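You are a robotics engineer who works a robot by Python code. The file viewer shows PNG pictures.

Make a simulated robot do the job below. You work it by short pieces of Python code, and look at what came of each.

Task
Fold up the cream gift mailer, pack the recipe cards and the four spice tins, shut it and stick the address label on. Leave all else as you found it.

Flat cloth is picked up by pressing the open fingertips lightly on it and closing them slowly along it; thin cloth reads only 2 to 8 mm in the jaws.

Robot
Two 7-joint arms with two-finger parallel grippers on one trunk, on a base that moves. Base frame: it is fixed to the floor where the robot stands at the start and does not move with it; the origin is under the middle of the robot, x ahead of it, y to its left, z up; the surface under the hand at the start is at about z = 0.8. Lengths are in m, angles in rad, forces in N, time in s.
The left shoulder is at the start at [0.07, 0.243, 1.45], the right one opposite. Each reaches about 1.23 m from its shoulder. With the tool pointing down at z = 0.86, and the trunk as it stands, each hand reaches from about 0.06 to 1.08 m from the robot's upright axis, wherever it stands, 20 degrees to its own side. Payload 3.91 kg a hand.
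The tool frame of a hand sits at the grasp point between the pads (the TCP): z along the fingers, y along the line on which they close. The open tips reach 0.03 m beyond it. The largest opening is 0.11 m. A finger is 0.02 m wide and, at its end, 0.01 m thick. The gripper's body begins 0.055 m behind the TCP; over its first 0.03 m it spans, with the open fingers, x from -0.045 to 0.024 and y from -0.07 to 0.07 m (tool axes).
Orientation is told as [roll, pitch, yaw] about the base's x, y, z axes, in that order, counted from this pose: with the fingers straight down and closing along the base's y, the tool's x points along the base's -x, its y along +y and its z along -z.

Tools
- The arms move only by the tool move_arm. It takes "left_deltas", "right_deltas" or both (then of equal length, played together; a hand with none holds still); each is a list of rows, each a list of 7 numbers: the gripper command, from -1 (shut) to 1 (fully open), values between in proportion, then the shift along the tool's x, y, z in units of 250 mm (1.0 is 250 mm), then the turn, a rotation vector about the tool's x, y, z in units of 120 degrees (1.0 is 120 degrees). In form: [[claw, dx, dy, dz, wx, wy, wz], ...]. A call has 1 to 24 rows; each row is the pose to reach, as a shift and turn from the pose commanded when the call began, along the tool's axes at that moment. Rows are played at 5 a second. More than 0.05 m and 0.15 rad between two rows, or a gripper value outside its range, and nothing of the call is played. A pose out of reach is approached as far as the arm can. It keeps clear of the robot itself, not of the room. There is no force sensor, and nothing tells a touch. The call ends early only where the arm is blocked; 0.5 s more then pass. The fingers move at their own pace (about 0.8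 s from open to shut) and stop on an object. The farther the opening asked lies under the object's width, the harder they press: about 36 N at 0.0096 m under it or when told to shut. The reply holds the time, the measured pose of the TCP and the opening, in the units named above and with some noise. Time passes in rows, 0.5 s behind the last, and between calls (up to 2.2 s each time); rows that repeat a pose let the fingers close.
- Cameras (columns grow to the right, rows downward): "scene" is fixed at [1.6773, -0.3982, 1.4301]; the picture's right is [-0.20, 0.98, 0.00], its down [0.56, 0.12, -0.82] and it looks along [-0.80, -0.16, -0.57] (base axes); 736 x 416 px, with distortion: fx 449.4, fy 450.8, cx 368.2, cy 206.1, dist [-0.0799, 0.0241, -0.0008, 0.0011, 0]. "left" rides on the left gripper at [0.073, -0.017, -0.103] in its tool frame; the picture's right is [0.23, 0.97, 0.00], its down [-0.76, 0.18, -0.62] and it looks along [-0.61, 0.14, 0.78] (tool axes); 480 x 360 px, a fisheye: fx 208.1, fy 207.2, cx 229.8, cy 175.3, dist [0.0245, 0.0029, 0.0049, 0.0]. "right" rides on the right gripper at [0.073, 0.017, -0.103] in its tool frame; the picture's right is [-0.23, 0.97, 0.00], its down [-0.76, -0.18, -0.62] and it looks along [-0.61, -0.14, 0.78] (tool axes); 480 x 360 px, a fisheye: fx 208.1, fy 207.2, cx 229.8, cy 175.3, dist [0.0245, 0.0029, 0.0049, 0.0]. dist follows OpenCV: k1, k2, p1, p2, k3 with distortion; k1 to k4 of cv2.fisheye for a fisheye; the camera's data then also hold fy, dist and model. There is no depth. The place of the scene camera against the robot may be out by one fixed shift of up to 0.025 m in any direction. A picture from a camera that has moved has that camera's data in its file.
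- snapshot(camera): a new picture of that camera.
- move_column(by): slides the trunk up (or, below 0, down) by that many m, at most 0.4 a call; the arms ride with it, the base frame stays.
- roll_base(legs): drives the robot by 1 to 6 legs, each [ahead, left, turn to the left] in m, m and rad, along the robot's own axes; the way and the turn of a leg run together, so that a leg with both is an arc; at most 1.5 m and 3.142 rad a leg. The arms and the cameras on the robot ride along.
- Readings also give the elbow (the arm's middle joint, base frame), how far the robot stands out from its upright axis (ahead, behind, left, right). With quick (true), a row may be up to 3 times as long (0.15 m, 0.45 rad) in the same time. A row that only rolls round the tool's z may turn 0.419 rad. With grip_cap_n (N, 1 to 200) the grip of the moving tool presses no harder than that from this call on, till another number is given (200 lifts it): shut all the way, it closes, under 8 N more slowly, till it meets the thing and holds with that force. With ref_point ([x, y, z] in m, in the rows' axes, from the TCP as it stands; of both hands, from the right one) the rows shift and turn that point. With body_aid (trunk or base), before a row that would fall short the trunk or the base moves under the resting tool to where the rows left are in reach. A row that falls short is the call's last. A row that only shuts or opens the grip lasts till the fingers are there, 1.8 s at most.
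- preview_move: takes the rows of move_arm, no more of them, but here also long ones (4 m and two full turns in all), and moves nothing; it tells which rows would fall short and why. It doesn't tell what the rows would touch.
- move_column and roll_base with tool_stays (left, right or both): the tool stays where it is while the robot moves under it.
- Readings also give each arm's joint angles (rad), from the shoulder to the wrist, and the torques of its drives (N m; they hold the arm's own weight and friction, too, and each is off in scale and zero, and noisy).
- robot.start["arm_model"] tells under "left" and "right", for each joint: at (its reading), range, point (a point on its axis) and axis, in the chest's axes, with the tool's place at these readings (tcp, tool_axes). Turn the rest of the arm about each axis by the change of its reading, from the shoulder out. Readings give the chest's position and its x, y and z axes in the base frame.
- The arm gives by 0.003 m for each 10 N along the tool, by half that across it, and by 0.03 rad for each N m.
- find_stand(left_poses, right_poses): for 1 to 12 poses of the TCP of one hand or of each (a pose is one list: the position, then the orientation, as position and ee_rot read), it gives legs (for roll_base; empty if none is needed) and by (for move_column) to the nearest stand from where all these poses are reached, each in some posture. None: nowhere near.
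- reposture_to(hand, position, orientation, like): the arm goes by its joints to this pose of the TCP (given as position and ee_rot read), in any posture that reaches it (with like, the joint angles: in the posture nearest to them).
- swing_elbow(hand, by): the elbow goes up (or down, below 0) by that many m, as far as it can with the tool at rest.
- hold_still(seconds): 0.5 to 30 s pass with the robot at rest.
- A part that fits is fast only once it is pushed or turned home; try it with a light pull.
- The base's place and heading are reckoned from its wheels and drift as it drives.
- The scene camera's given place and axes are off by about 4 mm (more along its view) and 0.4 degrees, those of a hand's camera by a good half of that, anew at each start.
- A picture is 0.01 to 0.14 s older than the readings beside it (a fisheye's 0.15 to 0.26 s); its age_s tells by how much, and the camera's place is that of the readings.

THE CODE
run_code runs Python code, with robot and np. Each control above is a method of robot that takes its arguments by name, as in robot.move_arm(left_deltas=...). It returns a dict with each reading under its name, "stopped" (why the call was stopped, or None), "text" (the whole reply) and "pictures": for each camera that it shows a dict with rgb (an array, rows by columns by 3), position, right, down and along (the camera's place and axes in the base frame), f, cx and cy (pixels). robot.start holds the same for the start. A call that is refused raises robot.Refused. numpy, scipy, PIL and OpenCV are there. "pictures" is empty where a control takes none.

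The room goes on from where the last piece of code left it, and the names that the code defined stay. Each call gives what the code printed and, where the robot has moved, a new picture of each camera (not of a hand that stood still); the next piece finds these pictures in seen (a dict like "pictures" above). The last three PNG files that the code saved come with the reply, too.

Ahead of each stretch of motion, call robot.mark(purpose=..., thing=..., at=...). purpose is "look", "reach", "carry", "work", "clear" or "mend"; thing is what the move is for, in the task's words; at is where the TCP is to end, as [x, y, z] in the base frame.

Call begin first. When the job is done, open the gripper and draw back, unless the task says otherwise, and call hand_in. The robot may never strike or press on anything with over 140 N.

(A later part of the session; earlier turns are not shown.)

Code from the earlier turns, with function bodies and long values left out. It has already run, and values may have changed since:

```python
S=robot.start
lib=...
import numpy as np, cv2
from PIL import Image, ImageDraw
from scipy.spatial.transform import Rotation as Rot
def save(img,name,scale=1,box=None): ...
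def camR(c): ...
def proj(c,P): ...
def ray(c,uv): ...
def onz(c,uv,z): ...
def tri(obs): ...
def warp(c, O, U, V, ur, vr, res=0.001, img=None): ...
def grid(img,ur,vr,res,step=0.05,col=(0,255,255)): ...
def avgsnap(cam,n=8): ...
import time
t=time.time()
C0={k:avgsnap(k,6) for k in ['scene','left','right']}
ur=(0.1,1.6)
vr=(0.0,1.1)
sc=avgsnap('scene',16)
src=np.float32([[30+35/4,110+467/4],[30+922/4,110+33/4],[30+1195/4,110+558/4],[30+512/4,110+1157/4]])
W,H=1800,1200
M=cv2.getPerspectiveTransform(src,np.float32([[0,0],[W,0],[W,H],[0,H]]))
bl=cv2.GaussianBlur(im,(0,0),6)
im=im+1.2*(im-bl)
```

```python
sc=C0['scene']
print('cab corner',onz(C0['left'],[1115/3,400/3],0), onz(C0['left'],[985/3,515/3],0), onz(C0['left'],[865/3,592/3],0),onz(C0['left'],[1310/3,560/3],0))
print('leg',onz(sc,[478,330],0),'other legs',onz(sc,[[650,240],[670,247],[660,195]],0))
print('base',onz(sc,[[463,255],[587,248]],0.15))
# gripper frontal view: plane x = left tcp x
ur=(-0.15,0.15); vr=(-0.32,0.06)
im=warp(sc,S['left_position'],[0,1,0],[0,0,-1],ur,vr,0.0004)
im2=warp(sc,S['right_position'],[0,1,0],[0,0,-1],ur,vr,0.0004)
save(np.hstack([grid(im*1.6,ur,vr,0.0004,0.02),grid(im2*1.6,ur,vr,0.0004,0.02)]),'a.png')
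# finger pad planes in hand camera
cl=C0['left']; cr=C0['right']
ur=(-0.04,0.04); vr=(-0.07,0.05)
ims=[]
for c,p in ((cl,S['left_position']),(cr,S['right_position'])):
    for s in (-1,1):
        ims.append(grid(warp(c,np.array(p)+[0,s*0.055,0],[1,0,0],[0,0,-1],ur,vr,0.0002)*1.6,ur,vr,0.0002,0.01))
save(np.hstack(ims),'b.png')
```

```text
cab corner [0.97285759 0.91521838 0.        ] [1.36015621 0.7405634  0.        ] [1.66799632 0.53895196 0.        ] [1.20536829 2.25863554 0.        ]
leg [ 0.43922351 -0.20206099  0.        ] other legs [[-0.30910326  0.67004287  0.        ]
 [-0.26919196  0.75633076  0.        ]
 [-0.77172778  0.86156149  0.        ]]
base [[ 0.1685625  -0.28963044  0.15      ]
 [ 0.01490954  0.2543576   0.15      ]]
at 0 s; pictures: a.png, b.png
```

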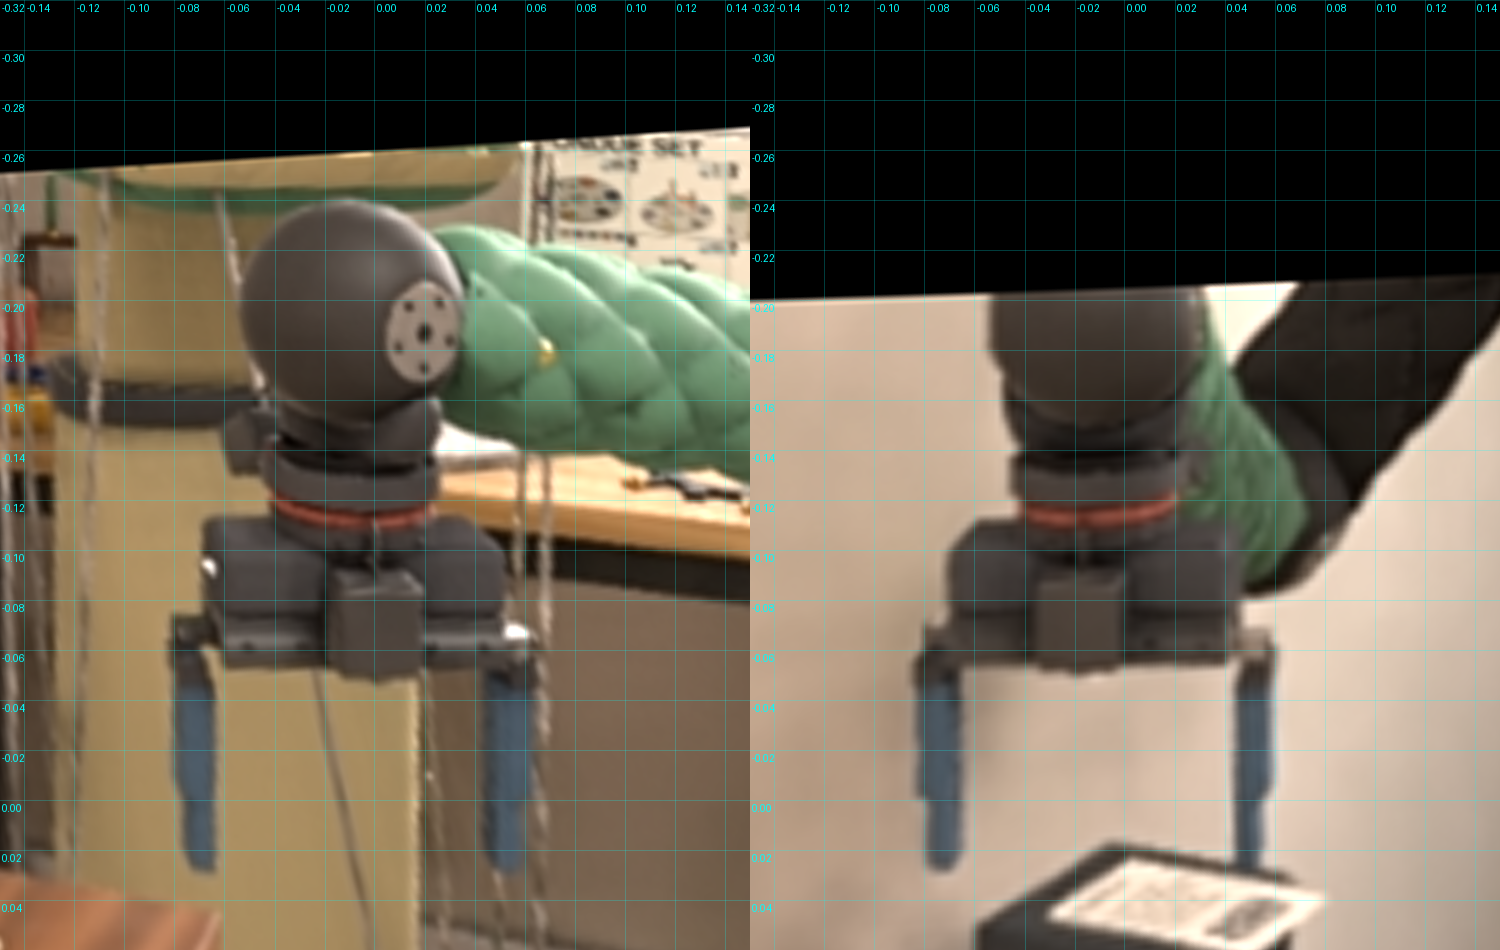

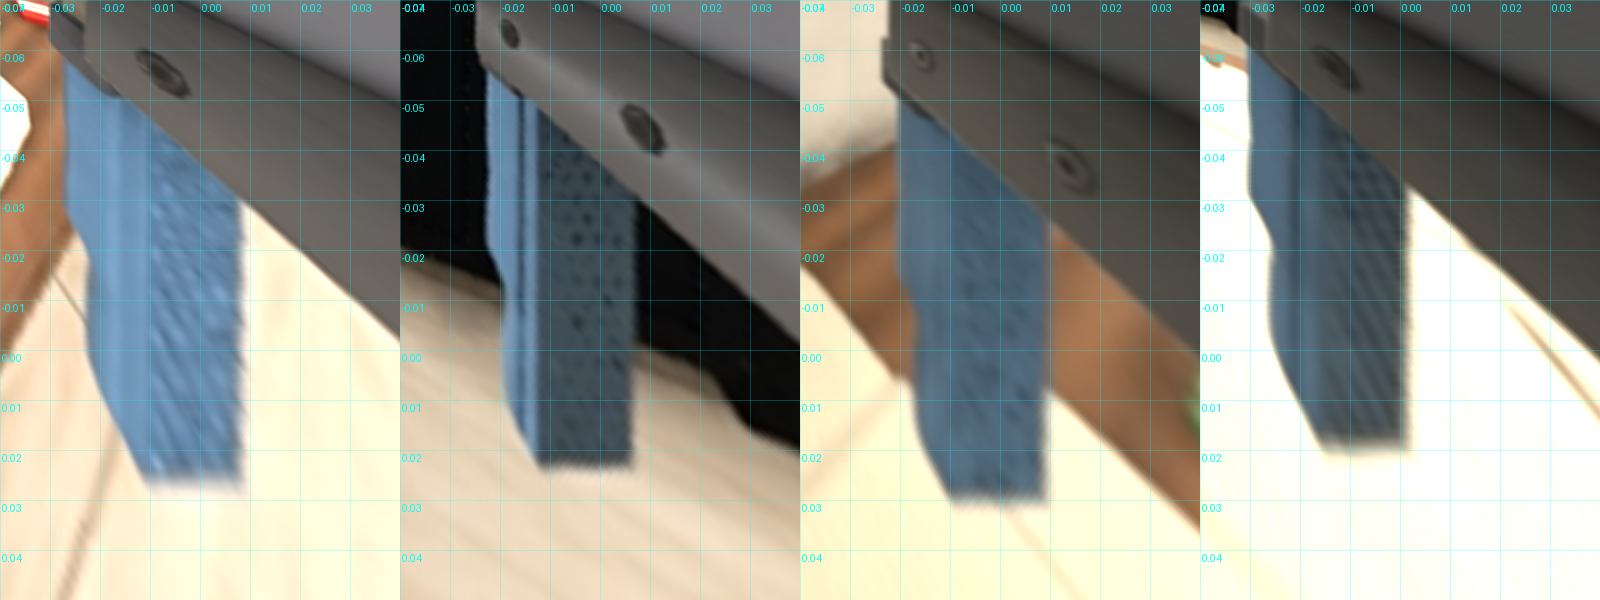

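```python
a=np.radians(-25.0)
U=np.array([np.cos(a),np.sin(a),0]); Wd=np.array([np.sin(a),-np.cos(a),0])  # Wd: away from the front edge
O=np.array([0.668,-0.442,0.807])
# picture: right=-U (person's right), down=-Wd
ur=(-0.34,0.34); vr=(-0.42,0.22); res=0.0005
for nm,k in (('a.png','right'),('b.png','left'),('c.png','scene')):
    save(grid(warp(C0[k],O,-U,-Wd,ur,vr,res),ur,vr,res,0.04),nm)
```

```text
at 0 s; pictures: a.png, b.png, c.png
```

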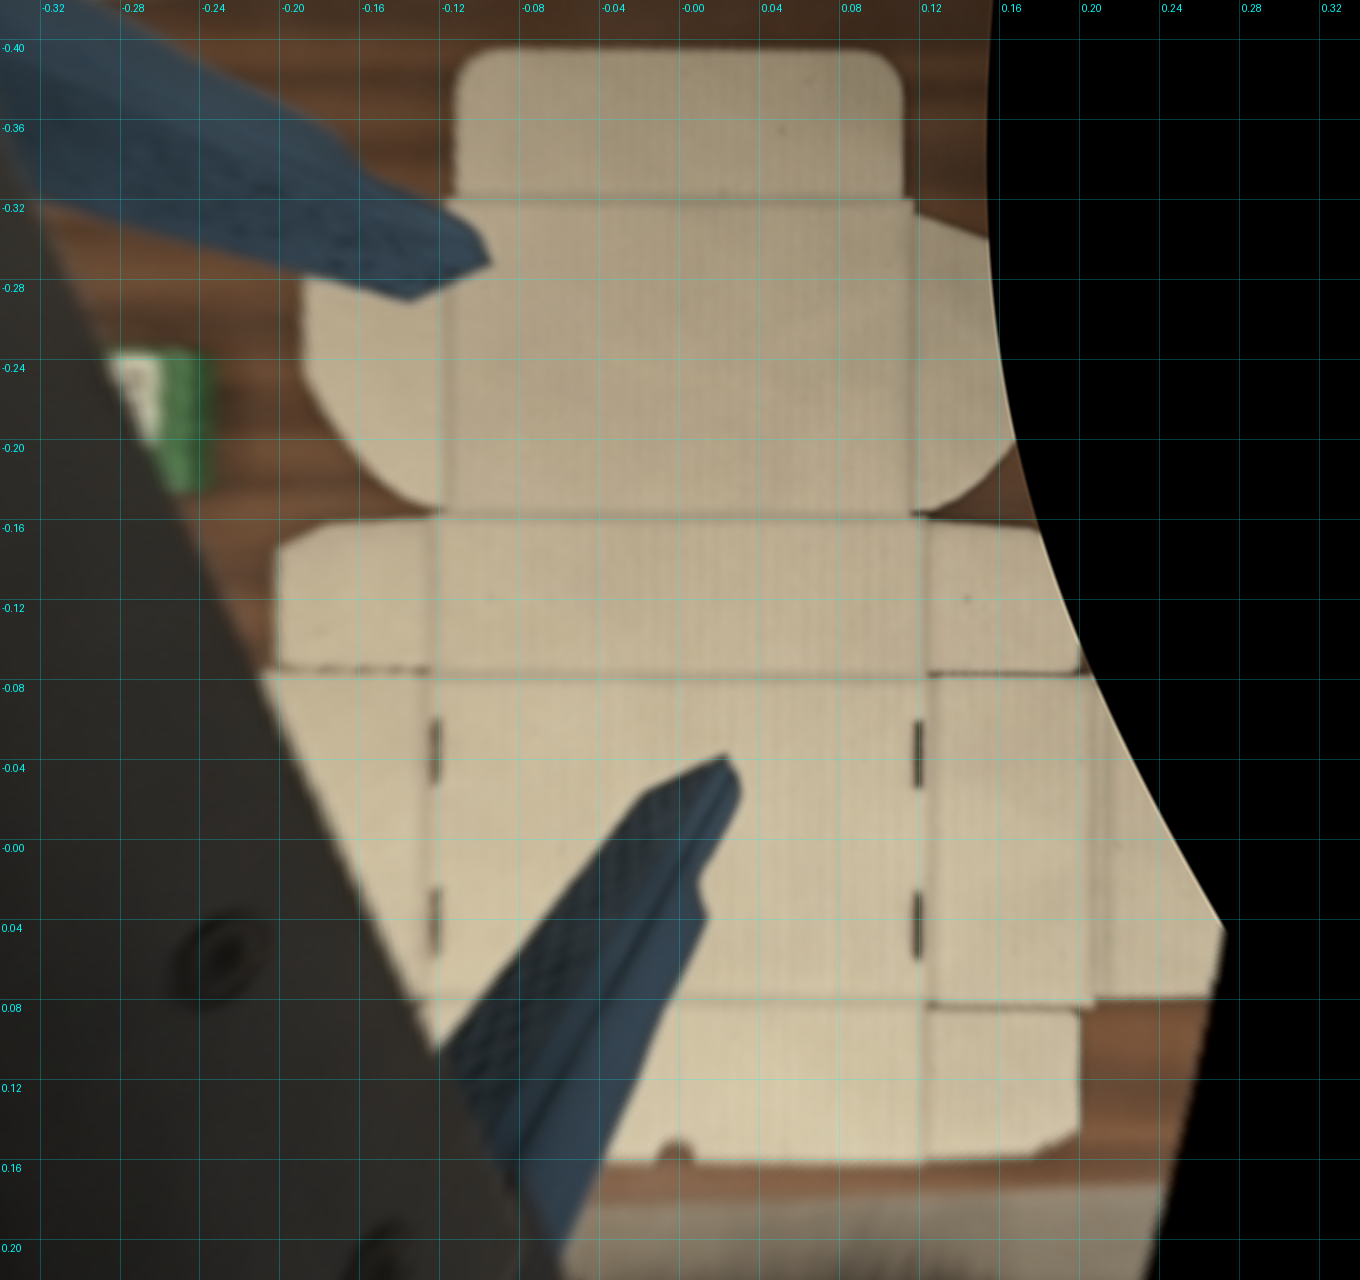

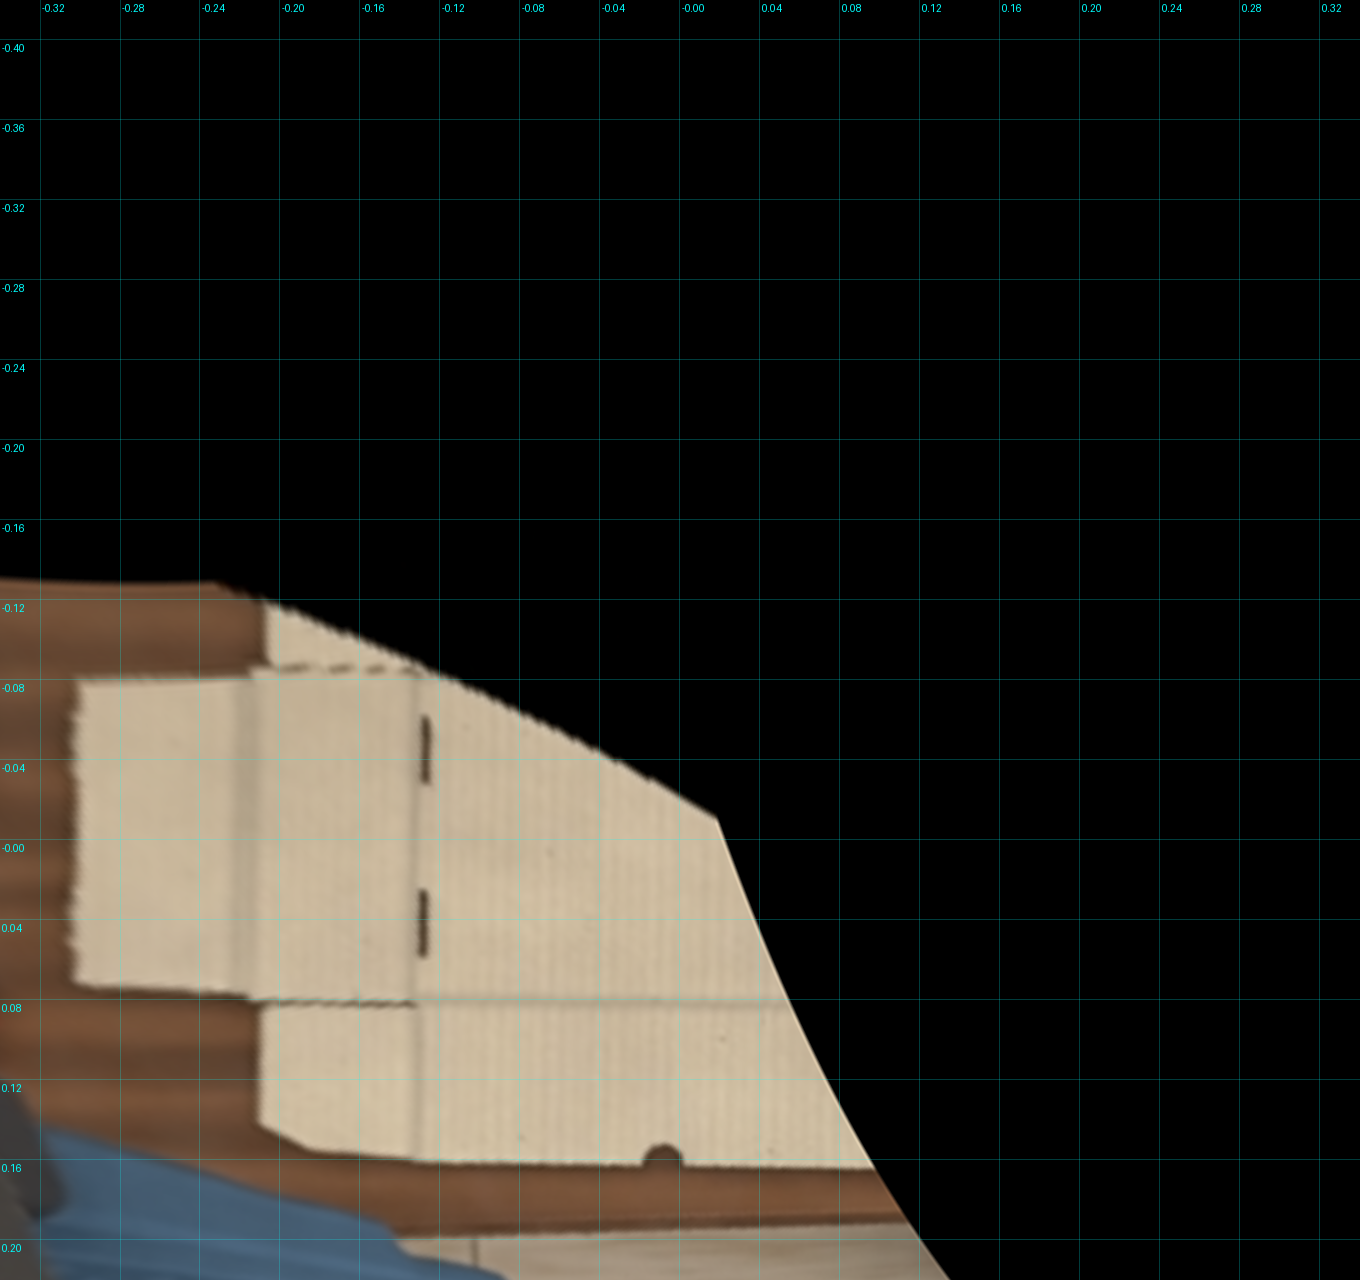

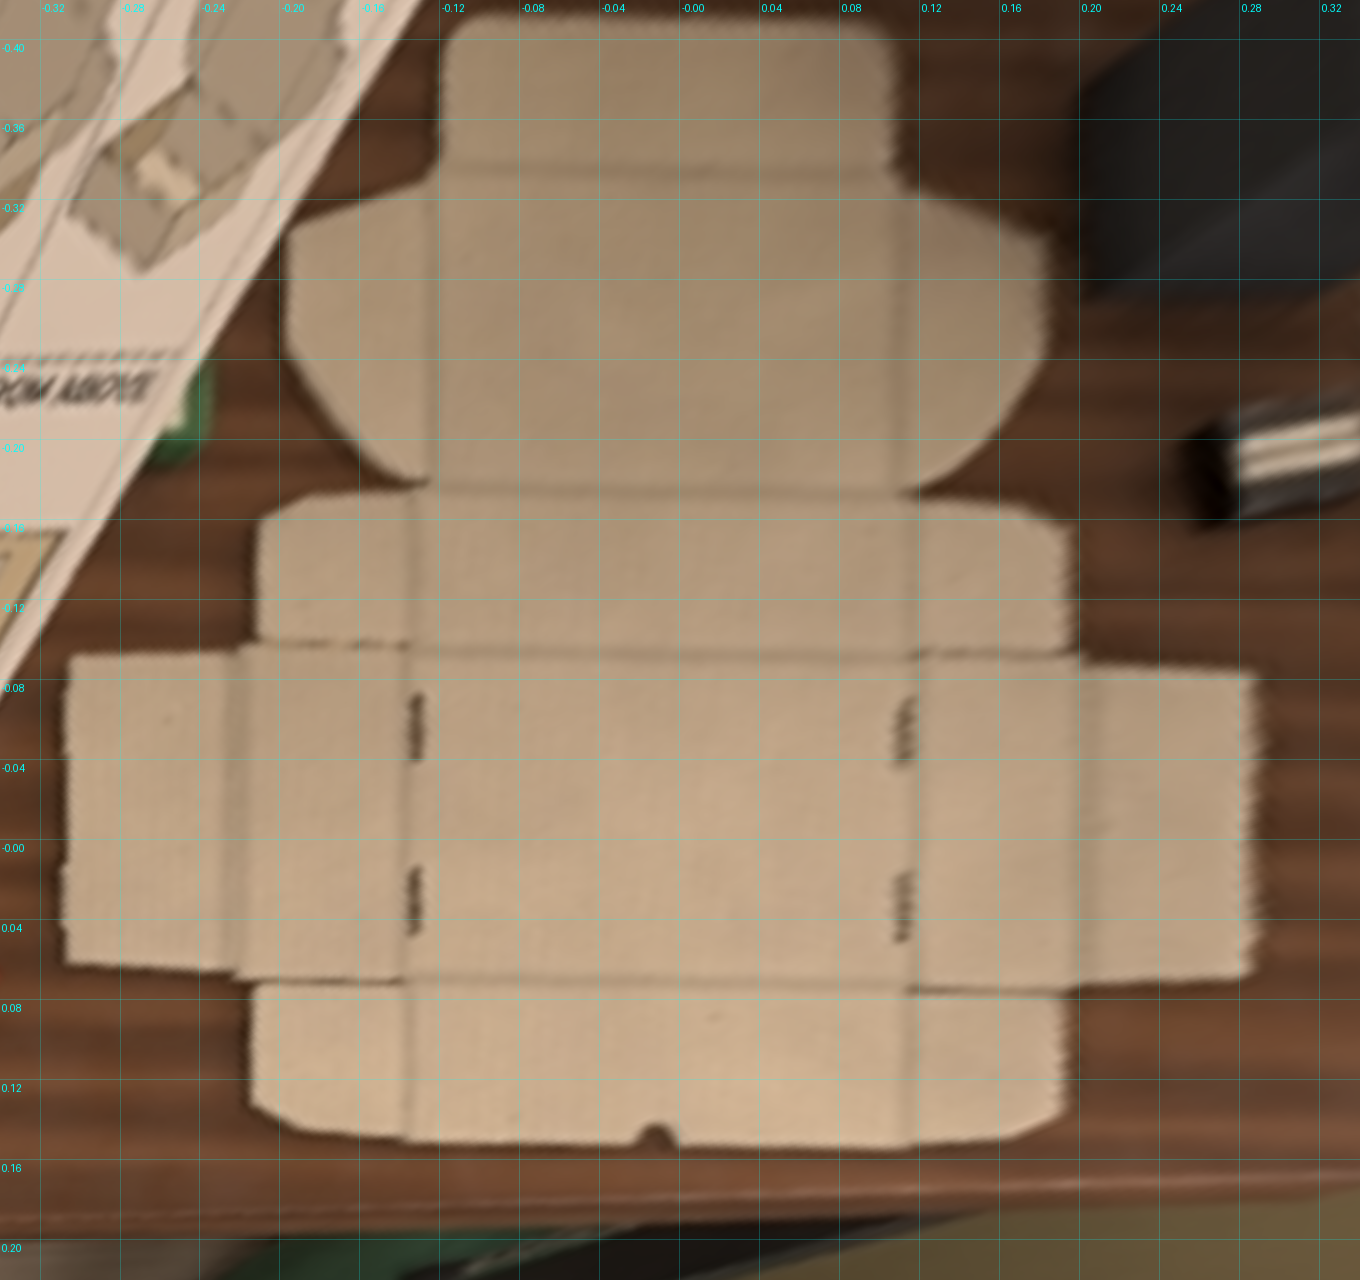

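```python
lib2=r'''
from scipy.ndimage import map_coordinates, gaussian_filter
from scipy.optimize import least_squares
def Rz(a): return Rot.from_rotvec([0,0,a]).as_matrix()
def Rx(a): return Rot.from_rotvec([a,0,0]).as_matrix()
def Ry(a): return Rot.from_rotvec([0,a,0]).as_matrix()
def adj(c,p):
    c=dict(c); R=camR(c); u,s,vt=np.linalg.svd(R); R=u@vt
    c['position']=np.array(c['position'])+np.array(p[:3])@R
    R2=Rot.from_rotvec(p[3:6]).as_matrix().T@R
    c['right'],c['down'],c['along']=R2; return c
'''
open('lib2.py','w').write(lib2); exec(lib2)
sc=C0['scene']
Xb=-U; Yb=Wd
def tobox(p): 
    p=np.atleast_2d(p)-O; return np.round(np.c_[p@Xb,p@Yb,p[:,2]],3)
# board: bottom corners on table, top corners by rectangle constraint
b1=onz(sc,src[2],0.805); b2=onz(sc,src[3],0.805); e=(b2-b1)/np.linalg.norm(b2-b1)
def onplane(c,uv,p0,n):
    v=ray(c,uv)[0]; return c['position']+v*((p0-c['position'])@n)/(v@n)
t1=onplane(sc,src[1],b1,e); t2=onplane(sc,src[0],b2,e)
print('board',tobox([b1,b2,t1,t2]), tobox(onz(sc,[30+245/4,110+920/4],0.805)))
print('table corner',tobox(onz(sc,[270+1340/5,70+390/5],0.805)),'back edge',tobox(onz(sc,[[270+450/5,70+185/5],[270+50/5,70+400/5],[0,305]],0.805)),'left end',tobox(onz(sc,[[0,372],[35,415]],0.805)))
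print('back edge r',tobox(onz(C0['right'],[[237/3,50/3],[250/3,300/3],[320/3,600/3]],0.805)))
ur=(-1.0,0.5); vr=(-0.55,0.3); res=0.001
save(grid(warp(sc,O,Xb,-Yb,ur,vr,res)*1.3,ur,vr,res,0.1),'a.png')
save(sc['rgb']*1.3,'b.png',10,(340,75,450,145))
save(sc['rgb']*1.3,'c.png',6,(180,250,400,416))
```

```text
board [[-0.36   0.036 -0.002]
 [-0.786  0.017 -0.002]
 [-0.367  0.189  0.26 ]
 [-0.792  0.159  0.269]] [[-0.795  0.21  -0.002]]
table corner [[ 0.365 -0.166 -0.002]] back edge [[ 0.29   0.449 -0.002]
 [-0.106  0.444 -0.002]
 [-0.867  0.435 -0.002]] left end [[-0.924  0.269 -0.002]
 [-0.919  0.142 -0.002]]
back edge r [[ 0.13   0.439 -0.002]
 [-0.016  0.436 -0.002]
 [-0.271  0.425 -0.002]]
at 0 s; pictures: a.png, b.png, c.png
```

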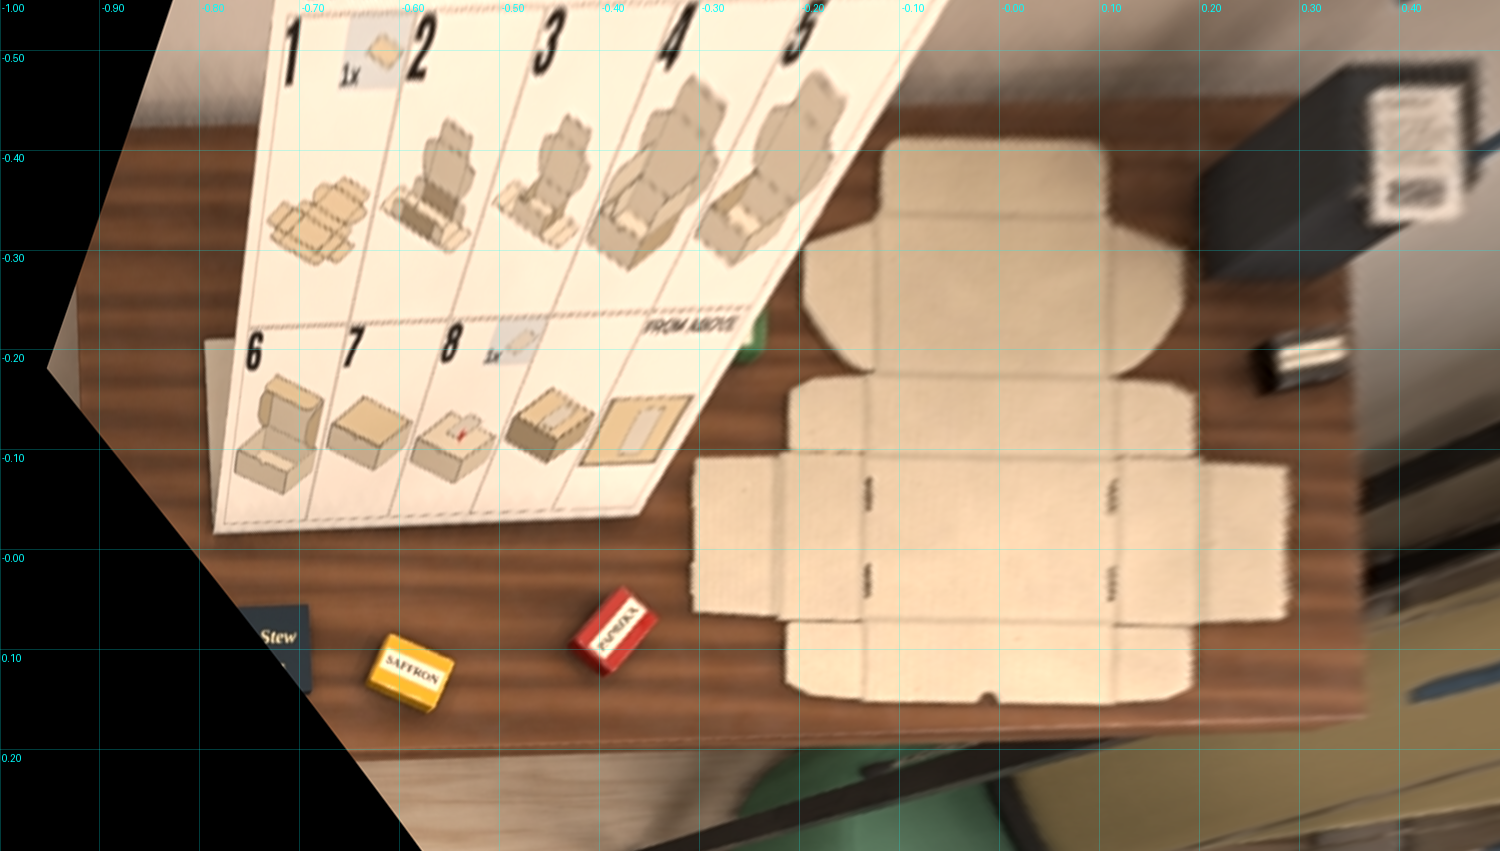

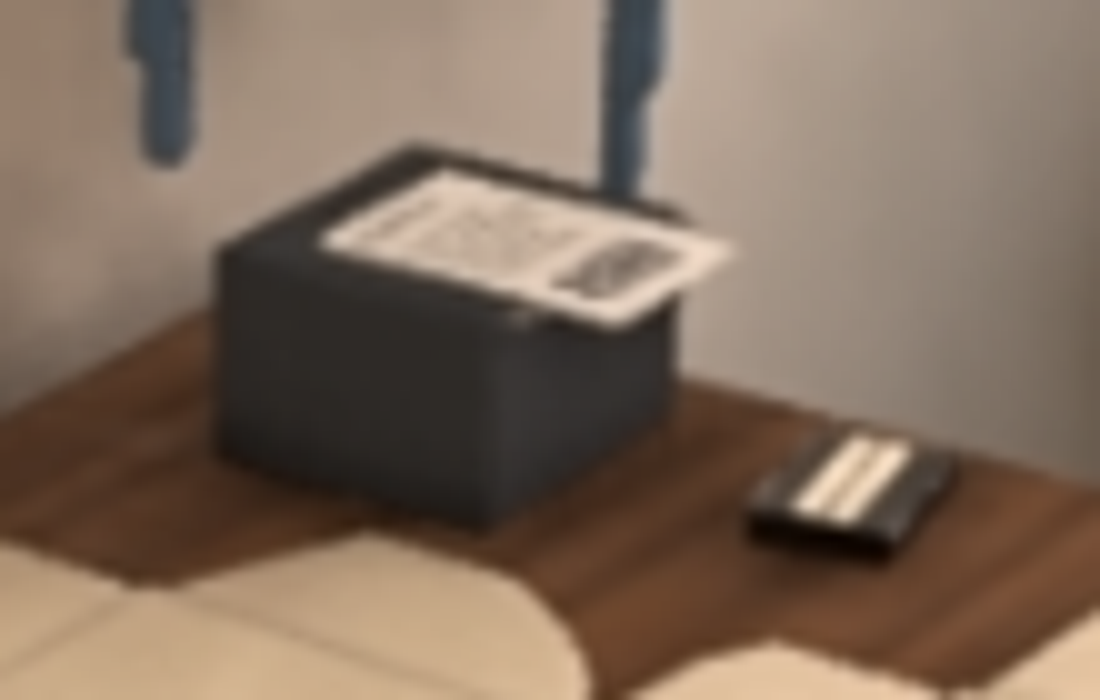

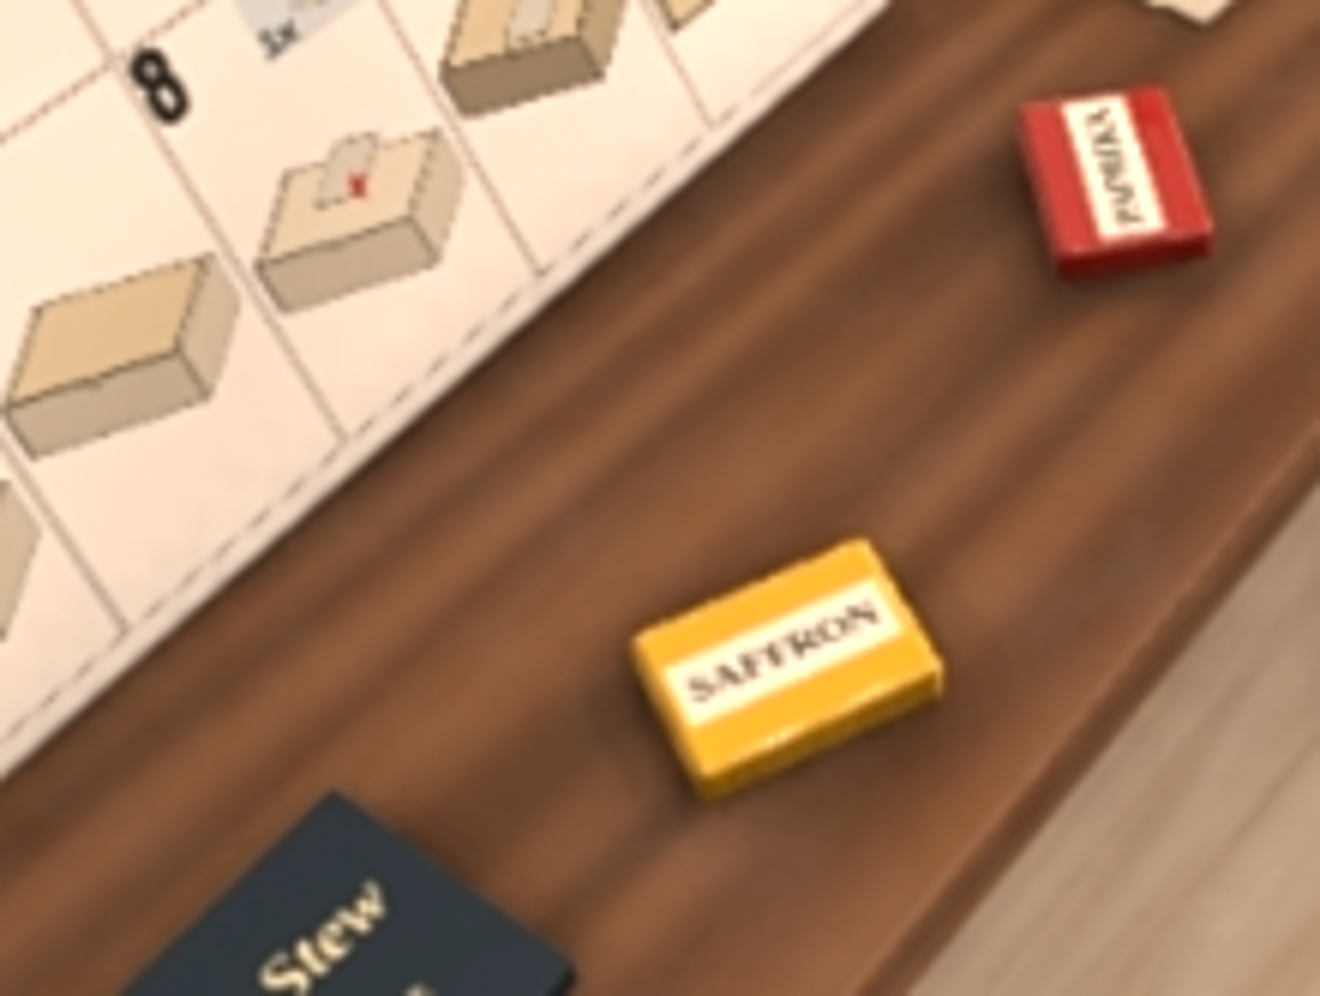

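```python
lib3=r'''
AM=robot.start['arm_model']
def fk_chest(h,q,pts=False):
    m=AM[h]; R=np.eye(3); t=np.zeros(3); P=[]; A=[]
    for i in range(7):
        a=np.array(m['axis'][i]); a=a/np.linalg.norm(a); p=np.array(m['point'][i])
        P.append(R@p+t); A.append(R@a)
        Ri=Rot.from_rotvec(a*(q[i]-m['at'][i])).as_matrix()
        t=t+R@(p-Ri@p); R=R@Ri
    T=np.array(m['tool_axes']).T
    if pts: return R@np.array(m['tcp'])+t, R@T, np.array(P), np.array(A)
    return R@np.array(m['tcp'])+t, R@T
R0=np.diag([-1.,1,-1])
def rpy2R(e): return Rot.from_euler('xyz',e).as_matrix()@R0
def R2rpy(R): return Rot.from_matrix(R@R0.T).as_euler('xyz')
def chest(r): 
    return np.array(r['chest position']), np.array(r['chest axes']).T
def fk(h,q,ch):
    p,R,P,A=fk_chest(h,q,True); return ch[1]@p+ch[0], ch[1]@R, P@ch[1].T+ch[0], A@ch[1].T
def ik(h,p,R,q0,ch,it=60,margin=0.03):
    q=np.array(q0,float); rg=np.array(AM[h]['range'])
    for _ in range(it):
        pp,RR,P,A=fk(h,q,ch)
        e=np.r_[p-pp,0.3*Rot.from_matrix(R@RR.T).as_rotvec()]
        if np.linalg.norm(e)<1e-4: break
        J=np.vstack([np.cross(A,pp-P).T,0.3*A.T])
        w=np.ones(7)
        for k in range(3):
            Jw=J*w; dq=w*(Jw.T@np.linalg.solve(Jw@Jw.T+1e-4*np.eye(6),e))
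            bad=((q+dq<rg[:,0]+margin)&(dq<0))|((q+dq>rg[:,1]-margin)&(dq>0))
            if not (bad&(w>0.02)).any(): break
            w[bad]=0.01
        dq*=min(1,0.3/np.abs(dq).max()); q=np.clip(q+dq,rg[:,0]+margin,rg[:,1]-margin)
    return q,np.linalg.norm(e)
'''
open('lib3.py','w').write(lib3); exec(lib3)
ch=chest(S)
for h in ('left','right'):
    p,R,P,A=fk(h,S[h+'_joint angles'],ch); print(h,p.round(4),S[h+'_position'],R2rpy(R).round(3),P[3].round(3),S[h+'_elbow'])
# sweep check for the drive, two readings of a leg
def sweep(pose,leg,mode):
    out=[]
    for s in np.linspace(0,1,6):
        a=leg[2]*s
        if mode=='twist' and abs(leg[2])>1e-6:
            w=leg[2]; d=np.array([[np.sin(a),-(1-np.cos(a))],[1-np.cos(a),np.sin(a)]])@np.array(leg[:2])/w
        else: d=np.array(leg[:2])*s
        out.append(np.r_[pose[:2]+Rz(pose[2])[:2,:2]@d,pose[2]+a])
    return out
def frombox(x,y): return (O+x*Xb+y*Yb)[:2]
def legto(pose,xy,th):
    d=Rz(-pose[2])[:2,:2]@(xy-pose[:2]); w=th-pose[2]
    if abs(w)<1e-6: return [d[0],d[1],0]
    M=np.array([[np.sin(w),-(1-np.cos(w))],[1-np.cos(w),np.sin(w)]])/w
    v=np.linalg.solve(M,d); return [v[0],v[1],w]
p0=np.zeros(3)
l1=legto(p0,frombox(0.55,-0.60),np.radians(-50)); p1=sweep(p0,l1,'twist')[-1]
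l2=legto(p1,frombox(0.03,-0.57),np.radians(-115)); print(l1,l2)
for mode in ('twist','lin'):
    print(mode)
    pp=p0
    for l in (l1,l2):
        for q in sweep(pp,l,mode):
            f=lambda v:tobox(np.r_[q[:2]+Rz(q[2])[:2,:2]@np.array(v[:2]),0])[0][:2]
            b=f([0,0]); print(b,'corner dist %.2f'%np.hypot(max(b[0]-0.365,0),min(b[1]+0.17,0)),'L',f(S['left_position']),'R',f(S['right_position']))
        pp=q
```

```text
left [ 0.7507 -0.1409  1.0308] [0.7591, -0.1465, 1.0245] [-0.002 -0.006  0.001] [0.5   0.283 1.124] [0.4983, 0.2837, 1.1225]
right [ 0.5456 -0.5833  1.0284] [0.553, -0.5877, 1.0215] [-0.004 -0.007 -0.   ] [ 0.082 -0.579  1.027] [0.0798, -0.5812, 1.0241]
[np.float64(0.2500706670879881), np.float64(0.4973529030903633), np.float64(-0.8726646259971648)] [np.float64(0.3216719205902651), np.float64(0.44597850784892723), np.float64(-1.1344640137963142)]
twist
[ 0.792 -0.118] corner dist 0.43 L [ 0.042 -0.306] R [0.043 0.181]
[ 0.779 -0.229] corner dist 0.42 L [ 0.008 -0.284] R [0.093 0.196]
[ 0.747 -0.335] corner dist 0.42 L [-0.022 -0.255] R [0.145 0.202]
[ 0.697 -0.435] corner dist 0.42 L [-0.046 -0.222] R [0.198 0.199]
[ 0.631 -0.524] corner dist 0.44 L [-0.064 -0.186] R [0.249 0.187]
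[ 0.55 -0.6 ] corner dist 0.47 L [-0.076 -0.146] R [0.297 0.166]
[ 0.55 -0.6 ] corner dist 0.47 L [-0.076 -0.146] R [0.297 0.166]
[ 0.449 -0.642] corner dist 0.48 L [-0.059 -0.06 ] R [0.375 0.161]
[ 0.341 -0.661] corner dist 0.49 L [-0.023  0.021] R [0.449 0.139]
[ 0.231 -0.655] corner dist 0.48 L [0.03  0.092] R [0.517 0.1  ]
[ 0.126 -0.624] corner dist 0.45 L [0.098 0.149] R [0.574 0.047]
[ 0.03 -0.57] corner dist 0.40 L [0.176 0.189] R [ 0.618 -0.017]
lin
[ 0.792 -0.118] corner dist 0.43 L [ 0.042 -0.306] R [0.043 0.181]
[ 0.789 -0.23 ] corner dist 0.43 L [ 0.018 -0.285] R [0.103 0.195]
[ 0.786 -0.341] corner dist 0.45 L [ 0.017 -0.261] R [0.184 0.196]
[ 0.782 -0.452] corner dist 0.50 L [ 0.039 -0.24 ] R [0.283 0.182]
[ 0.779 -0.563] corner dist 0.57 L [ 0.084 -0.225] R [0.397 0.147]
[ 0.776 -0.675] corner dist 0.65 L [ 0.15  -0.221] R [0.523 0.092]
[ 0.776 -0.675] corner dist 0.65 L [ 0.15  -0.221] R [0.523 0.092]
[ 0.68  -0.728] corner dist 0.64 L [ 0.172 -0.146] R [0.606 0.075]
[ 0.584 -0.782] corner dist 0.65 L [ 0.22 -0.1 ] R [0.692 0.018]
[ 0.488 -0.836] corner dist 0.68 L [ 0.287 -0.089] R [ 0.774 -0.081]
[ 0.392 -0.889] corner dist 0.72 L [ 0.364 -0.117] R [ 0.84  -0.218]
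[ 0.296 -0.943] corner dist 0.77 L [ 0.442 -0.184] R [ 0.883 -0.39 ]
at 0 s; pictures: none, as the robot has not moved
```

```python
pe=frombox(0.176,0.189)
robot.mark(purpose='reach',thing='cream gift mailer',at=[float(pe[0]),float(pe[1]),1.0245])
r=robot.roll_base(legs=[[float(x) for x in l1],[float(x) for x in l2]])
print(r['text']); last=r
print(tobox(np.r_[r['robot x, y, heading'][:2],0]))
```

```text
clock: 6.4
left_position: [0.4006, -0.5245, 1.0248]
left_ee_rot: [0.005, 0.003, -2.023]
left_grip_width: 0.1099
left_joint angles: [0.888, 0.131, -1.082, 1.496, 0.838, -1.813, 1.096]
left_joint torques: [59.96, -9.16, 19.96, 19.49, 0.47, -0.55, -0.23]
left_elbow: [0.8977, -0.4797, 1.124]
right_position: [0.0926, -0.1472, 1.0206]
right_ee_rot: [0.001, 0.002, -2.022]
right_grip_width: 0.11
right_joint angles: [-0.058, 0.654, 0.293, 1.991, 0.724, -2.012, 0.042]
right_joint torques: [17.79, 31.86, 10.08, 12.01, 0.04, 0.15, 0.08]
right_elbow: [0.3058, 0.2732, 1.0253]
trunk travel left (down, up): [-0.895, 0.045]
robot x, y, heading: [0.8632, 0.095, -2.022]
stands out: [0.818, 0.27, 0.365, 0.677]
chest position: [0.8544, 0.0856, 1.4498]
chest axes: [[-0.4364, -0.8997, -0.0075], [0.8997, -0.4365, 0.004], [-0.0069, -0.005, 1.0]]
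cut short: leg 2
[[ 0.05  -0.569 -0.807]]
at 6 s; pictures: scene, right, left
```

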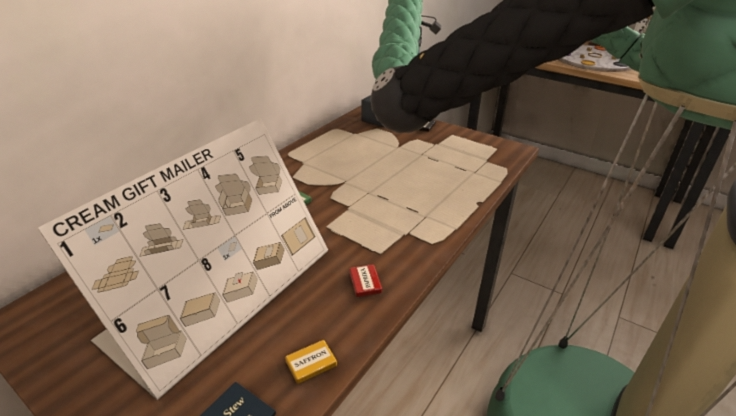

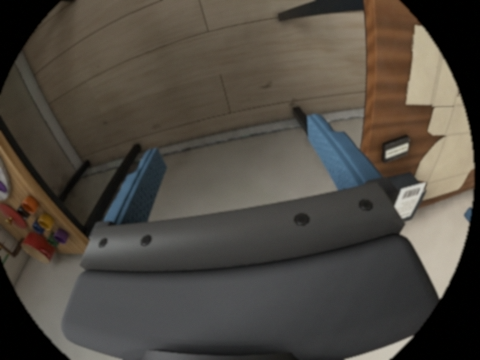

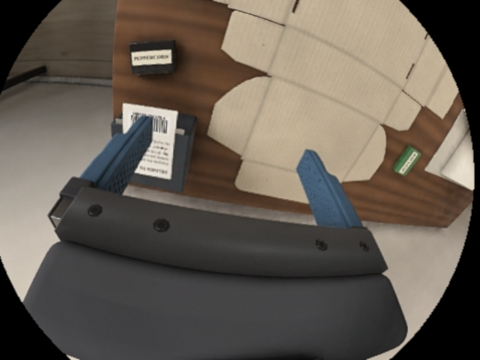

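```python
print(r['stopped'], r.keys())
C1={k:avgsnap(k,6) for k in ['scene','left','right']}
d=np.abs(C1['scene']['rgb']-C0['scene']['rgb']).mean(2)
ur=(-0.45,0.45); vr=(-0.5,0.2); res=0.0006
save(grid(warp(C1['left'],O,Xb,-Yb,ur,vr,res),ur,vr,res,0.05),'a.png')
save(grid(warp(C1['right'],O,Xb,-Yb,ur,vr,res),ur,vr,res,0.05),'b.png')
save(np.dstack([d*4]*3),'c.png',1.5)
```

```text
None dict_keys(['stopped', 'text', 'clock', 'left_position', 'left_ee_rot', 'left_grip_width', 'left_joint angles', 'left_joint torques', 'left_elbow', 'right_position', 'right_ee_rot', 'right_grip_width', 'right_joint angles', 'right_joint torques', 'right_elbow', 'trunk travel left (down, up)', 'robot x, y, heading', 'stands out', 'chest position', 'chest axes', 'cut short', 'pictures'])
at 6 s; pictures: a.png, b.png, c.png
```

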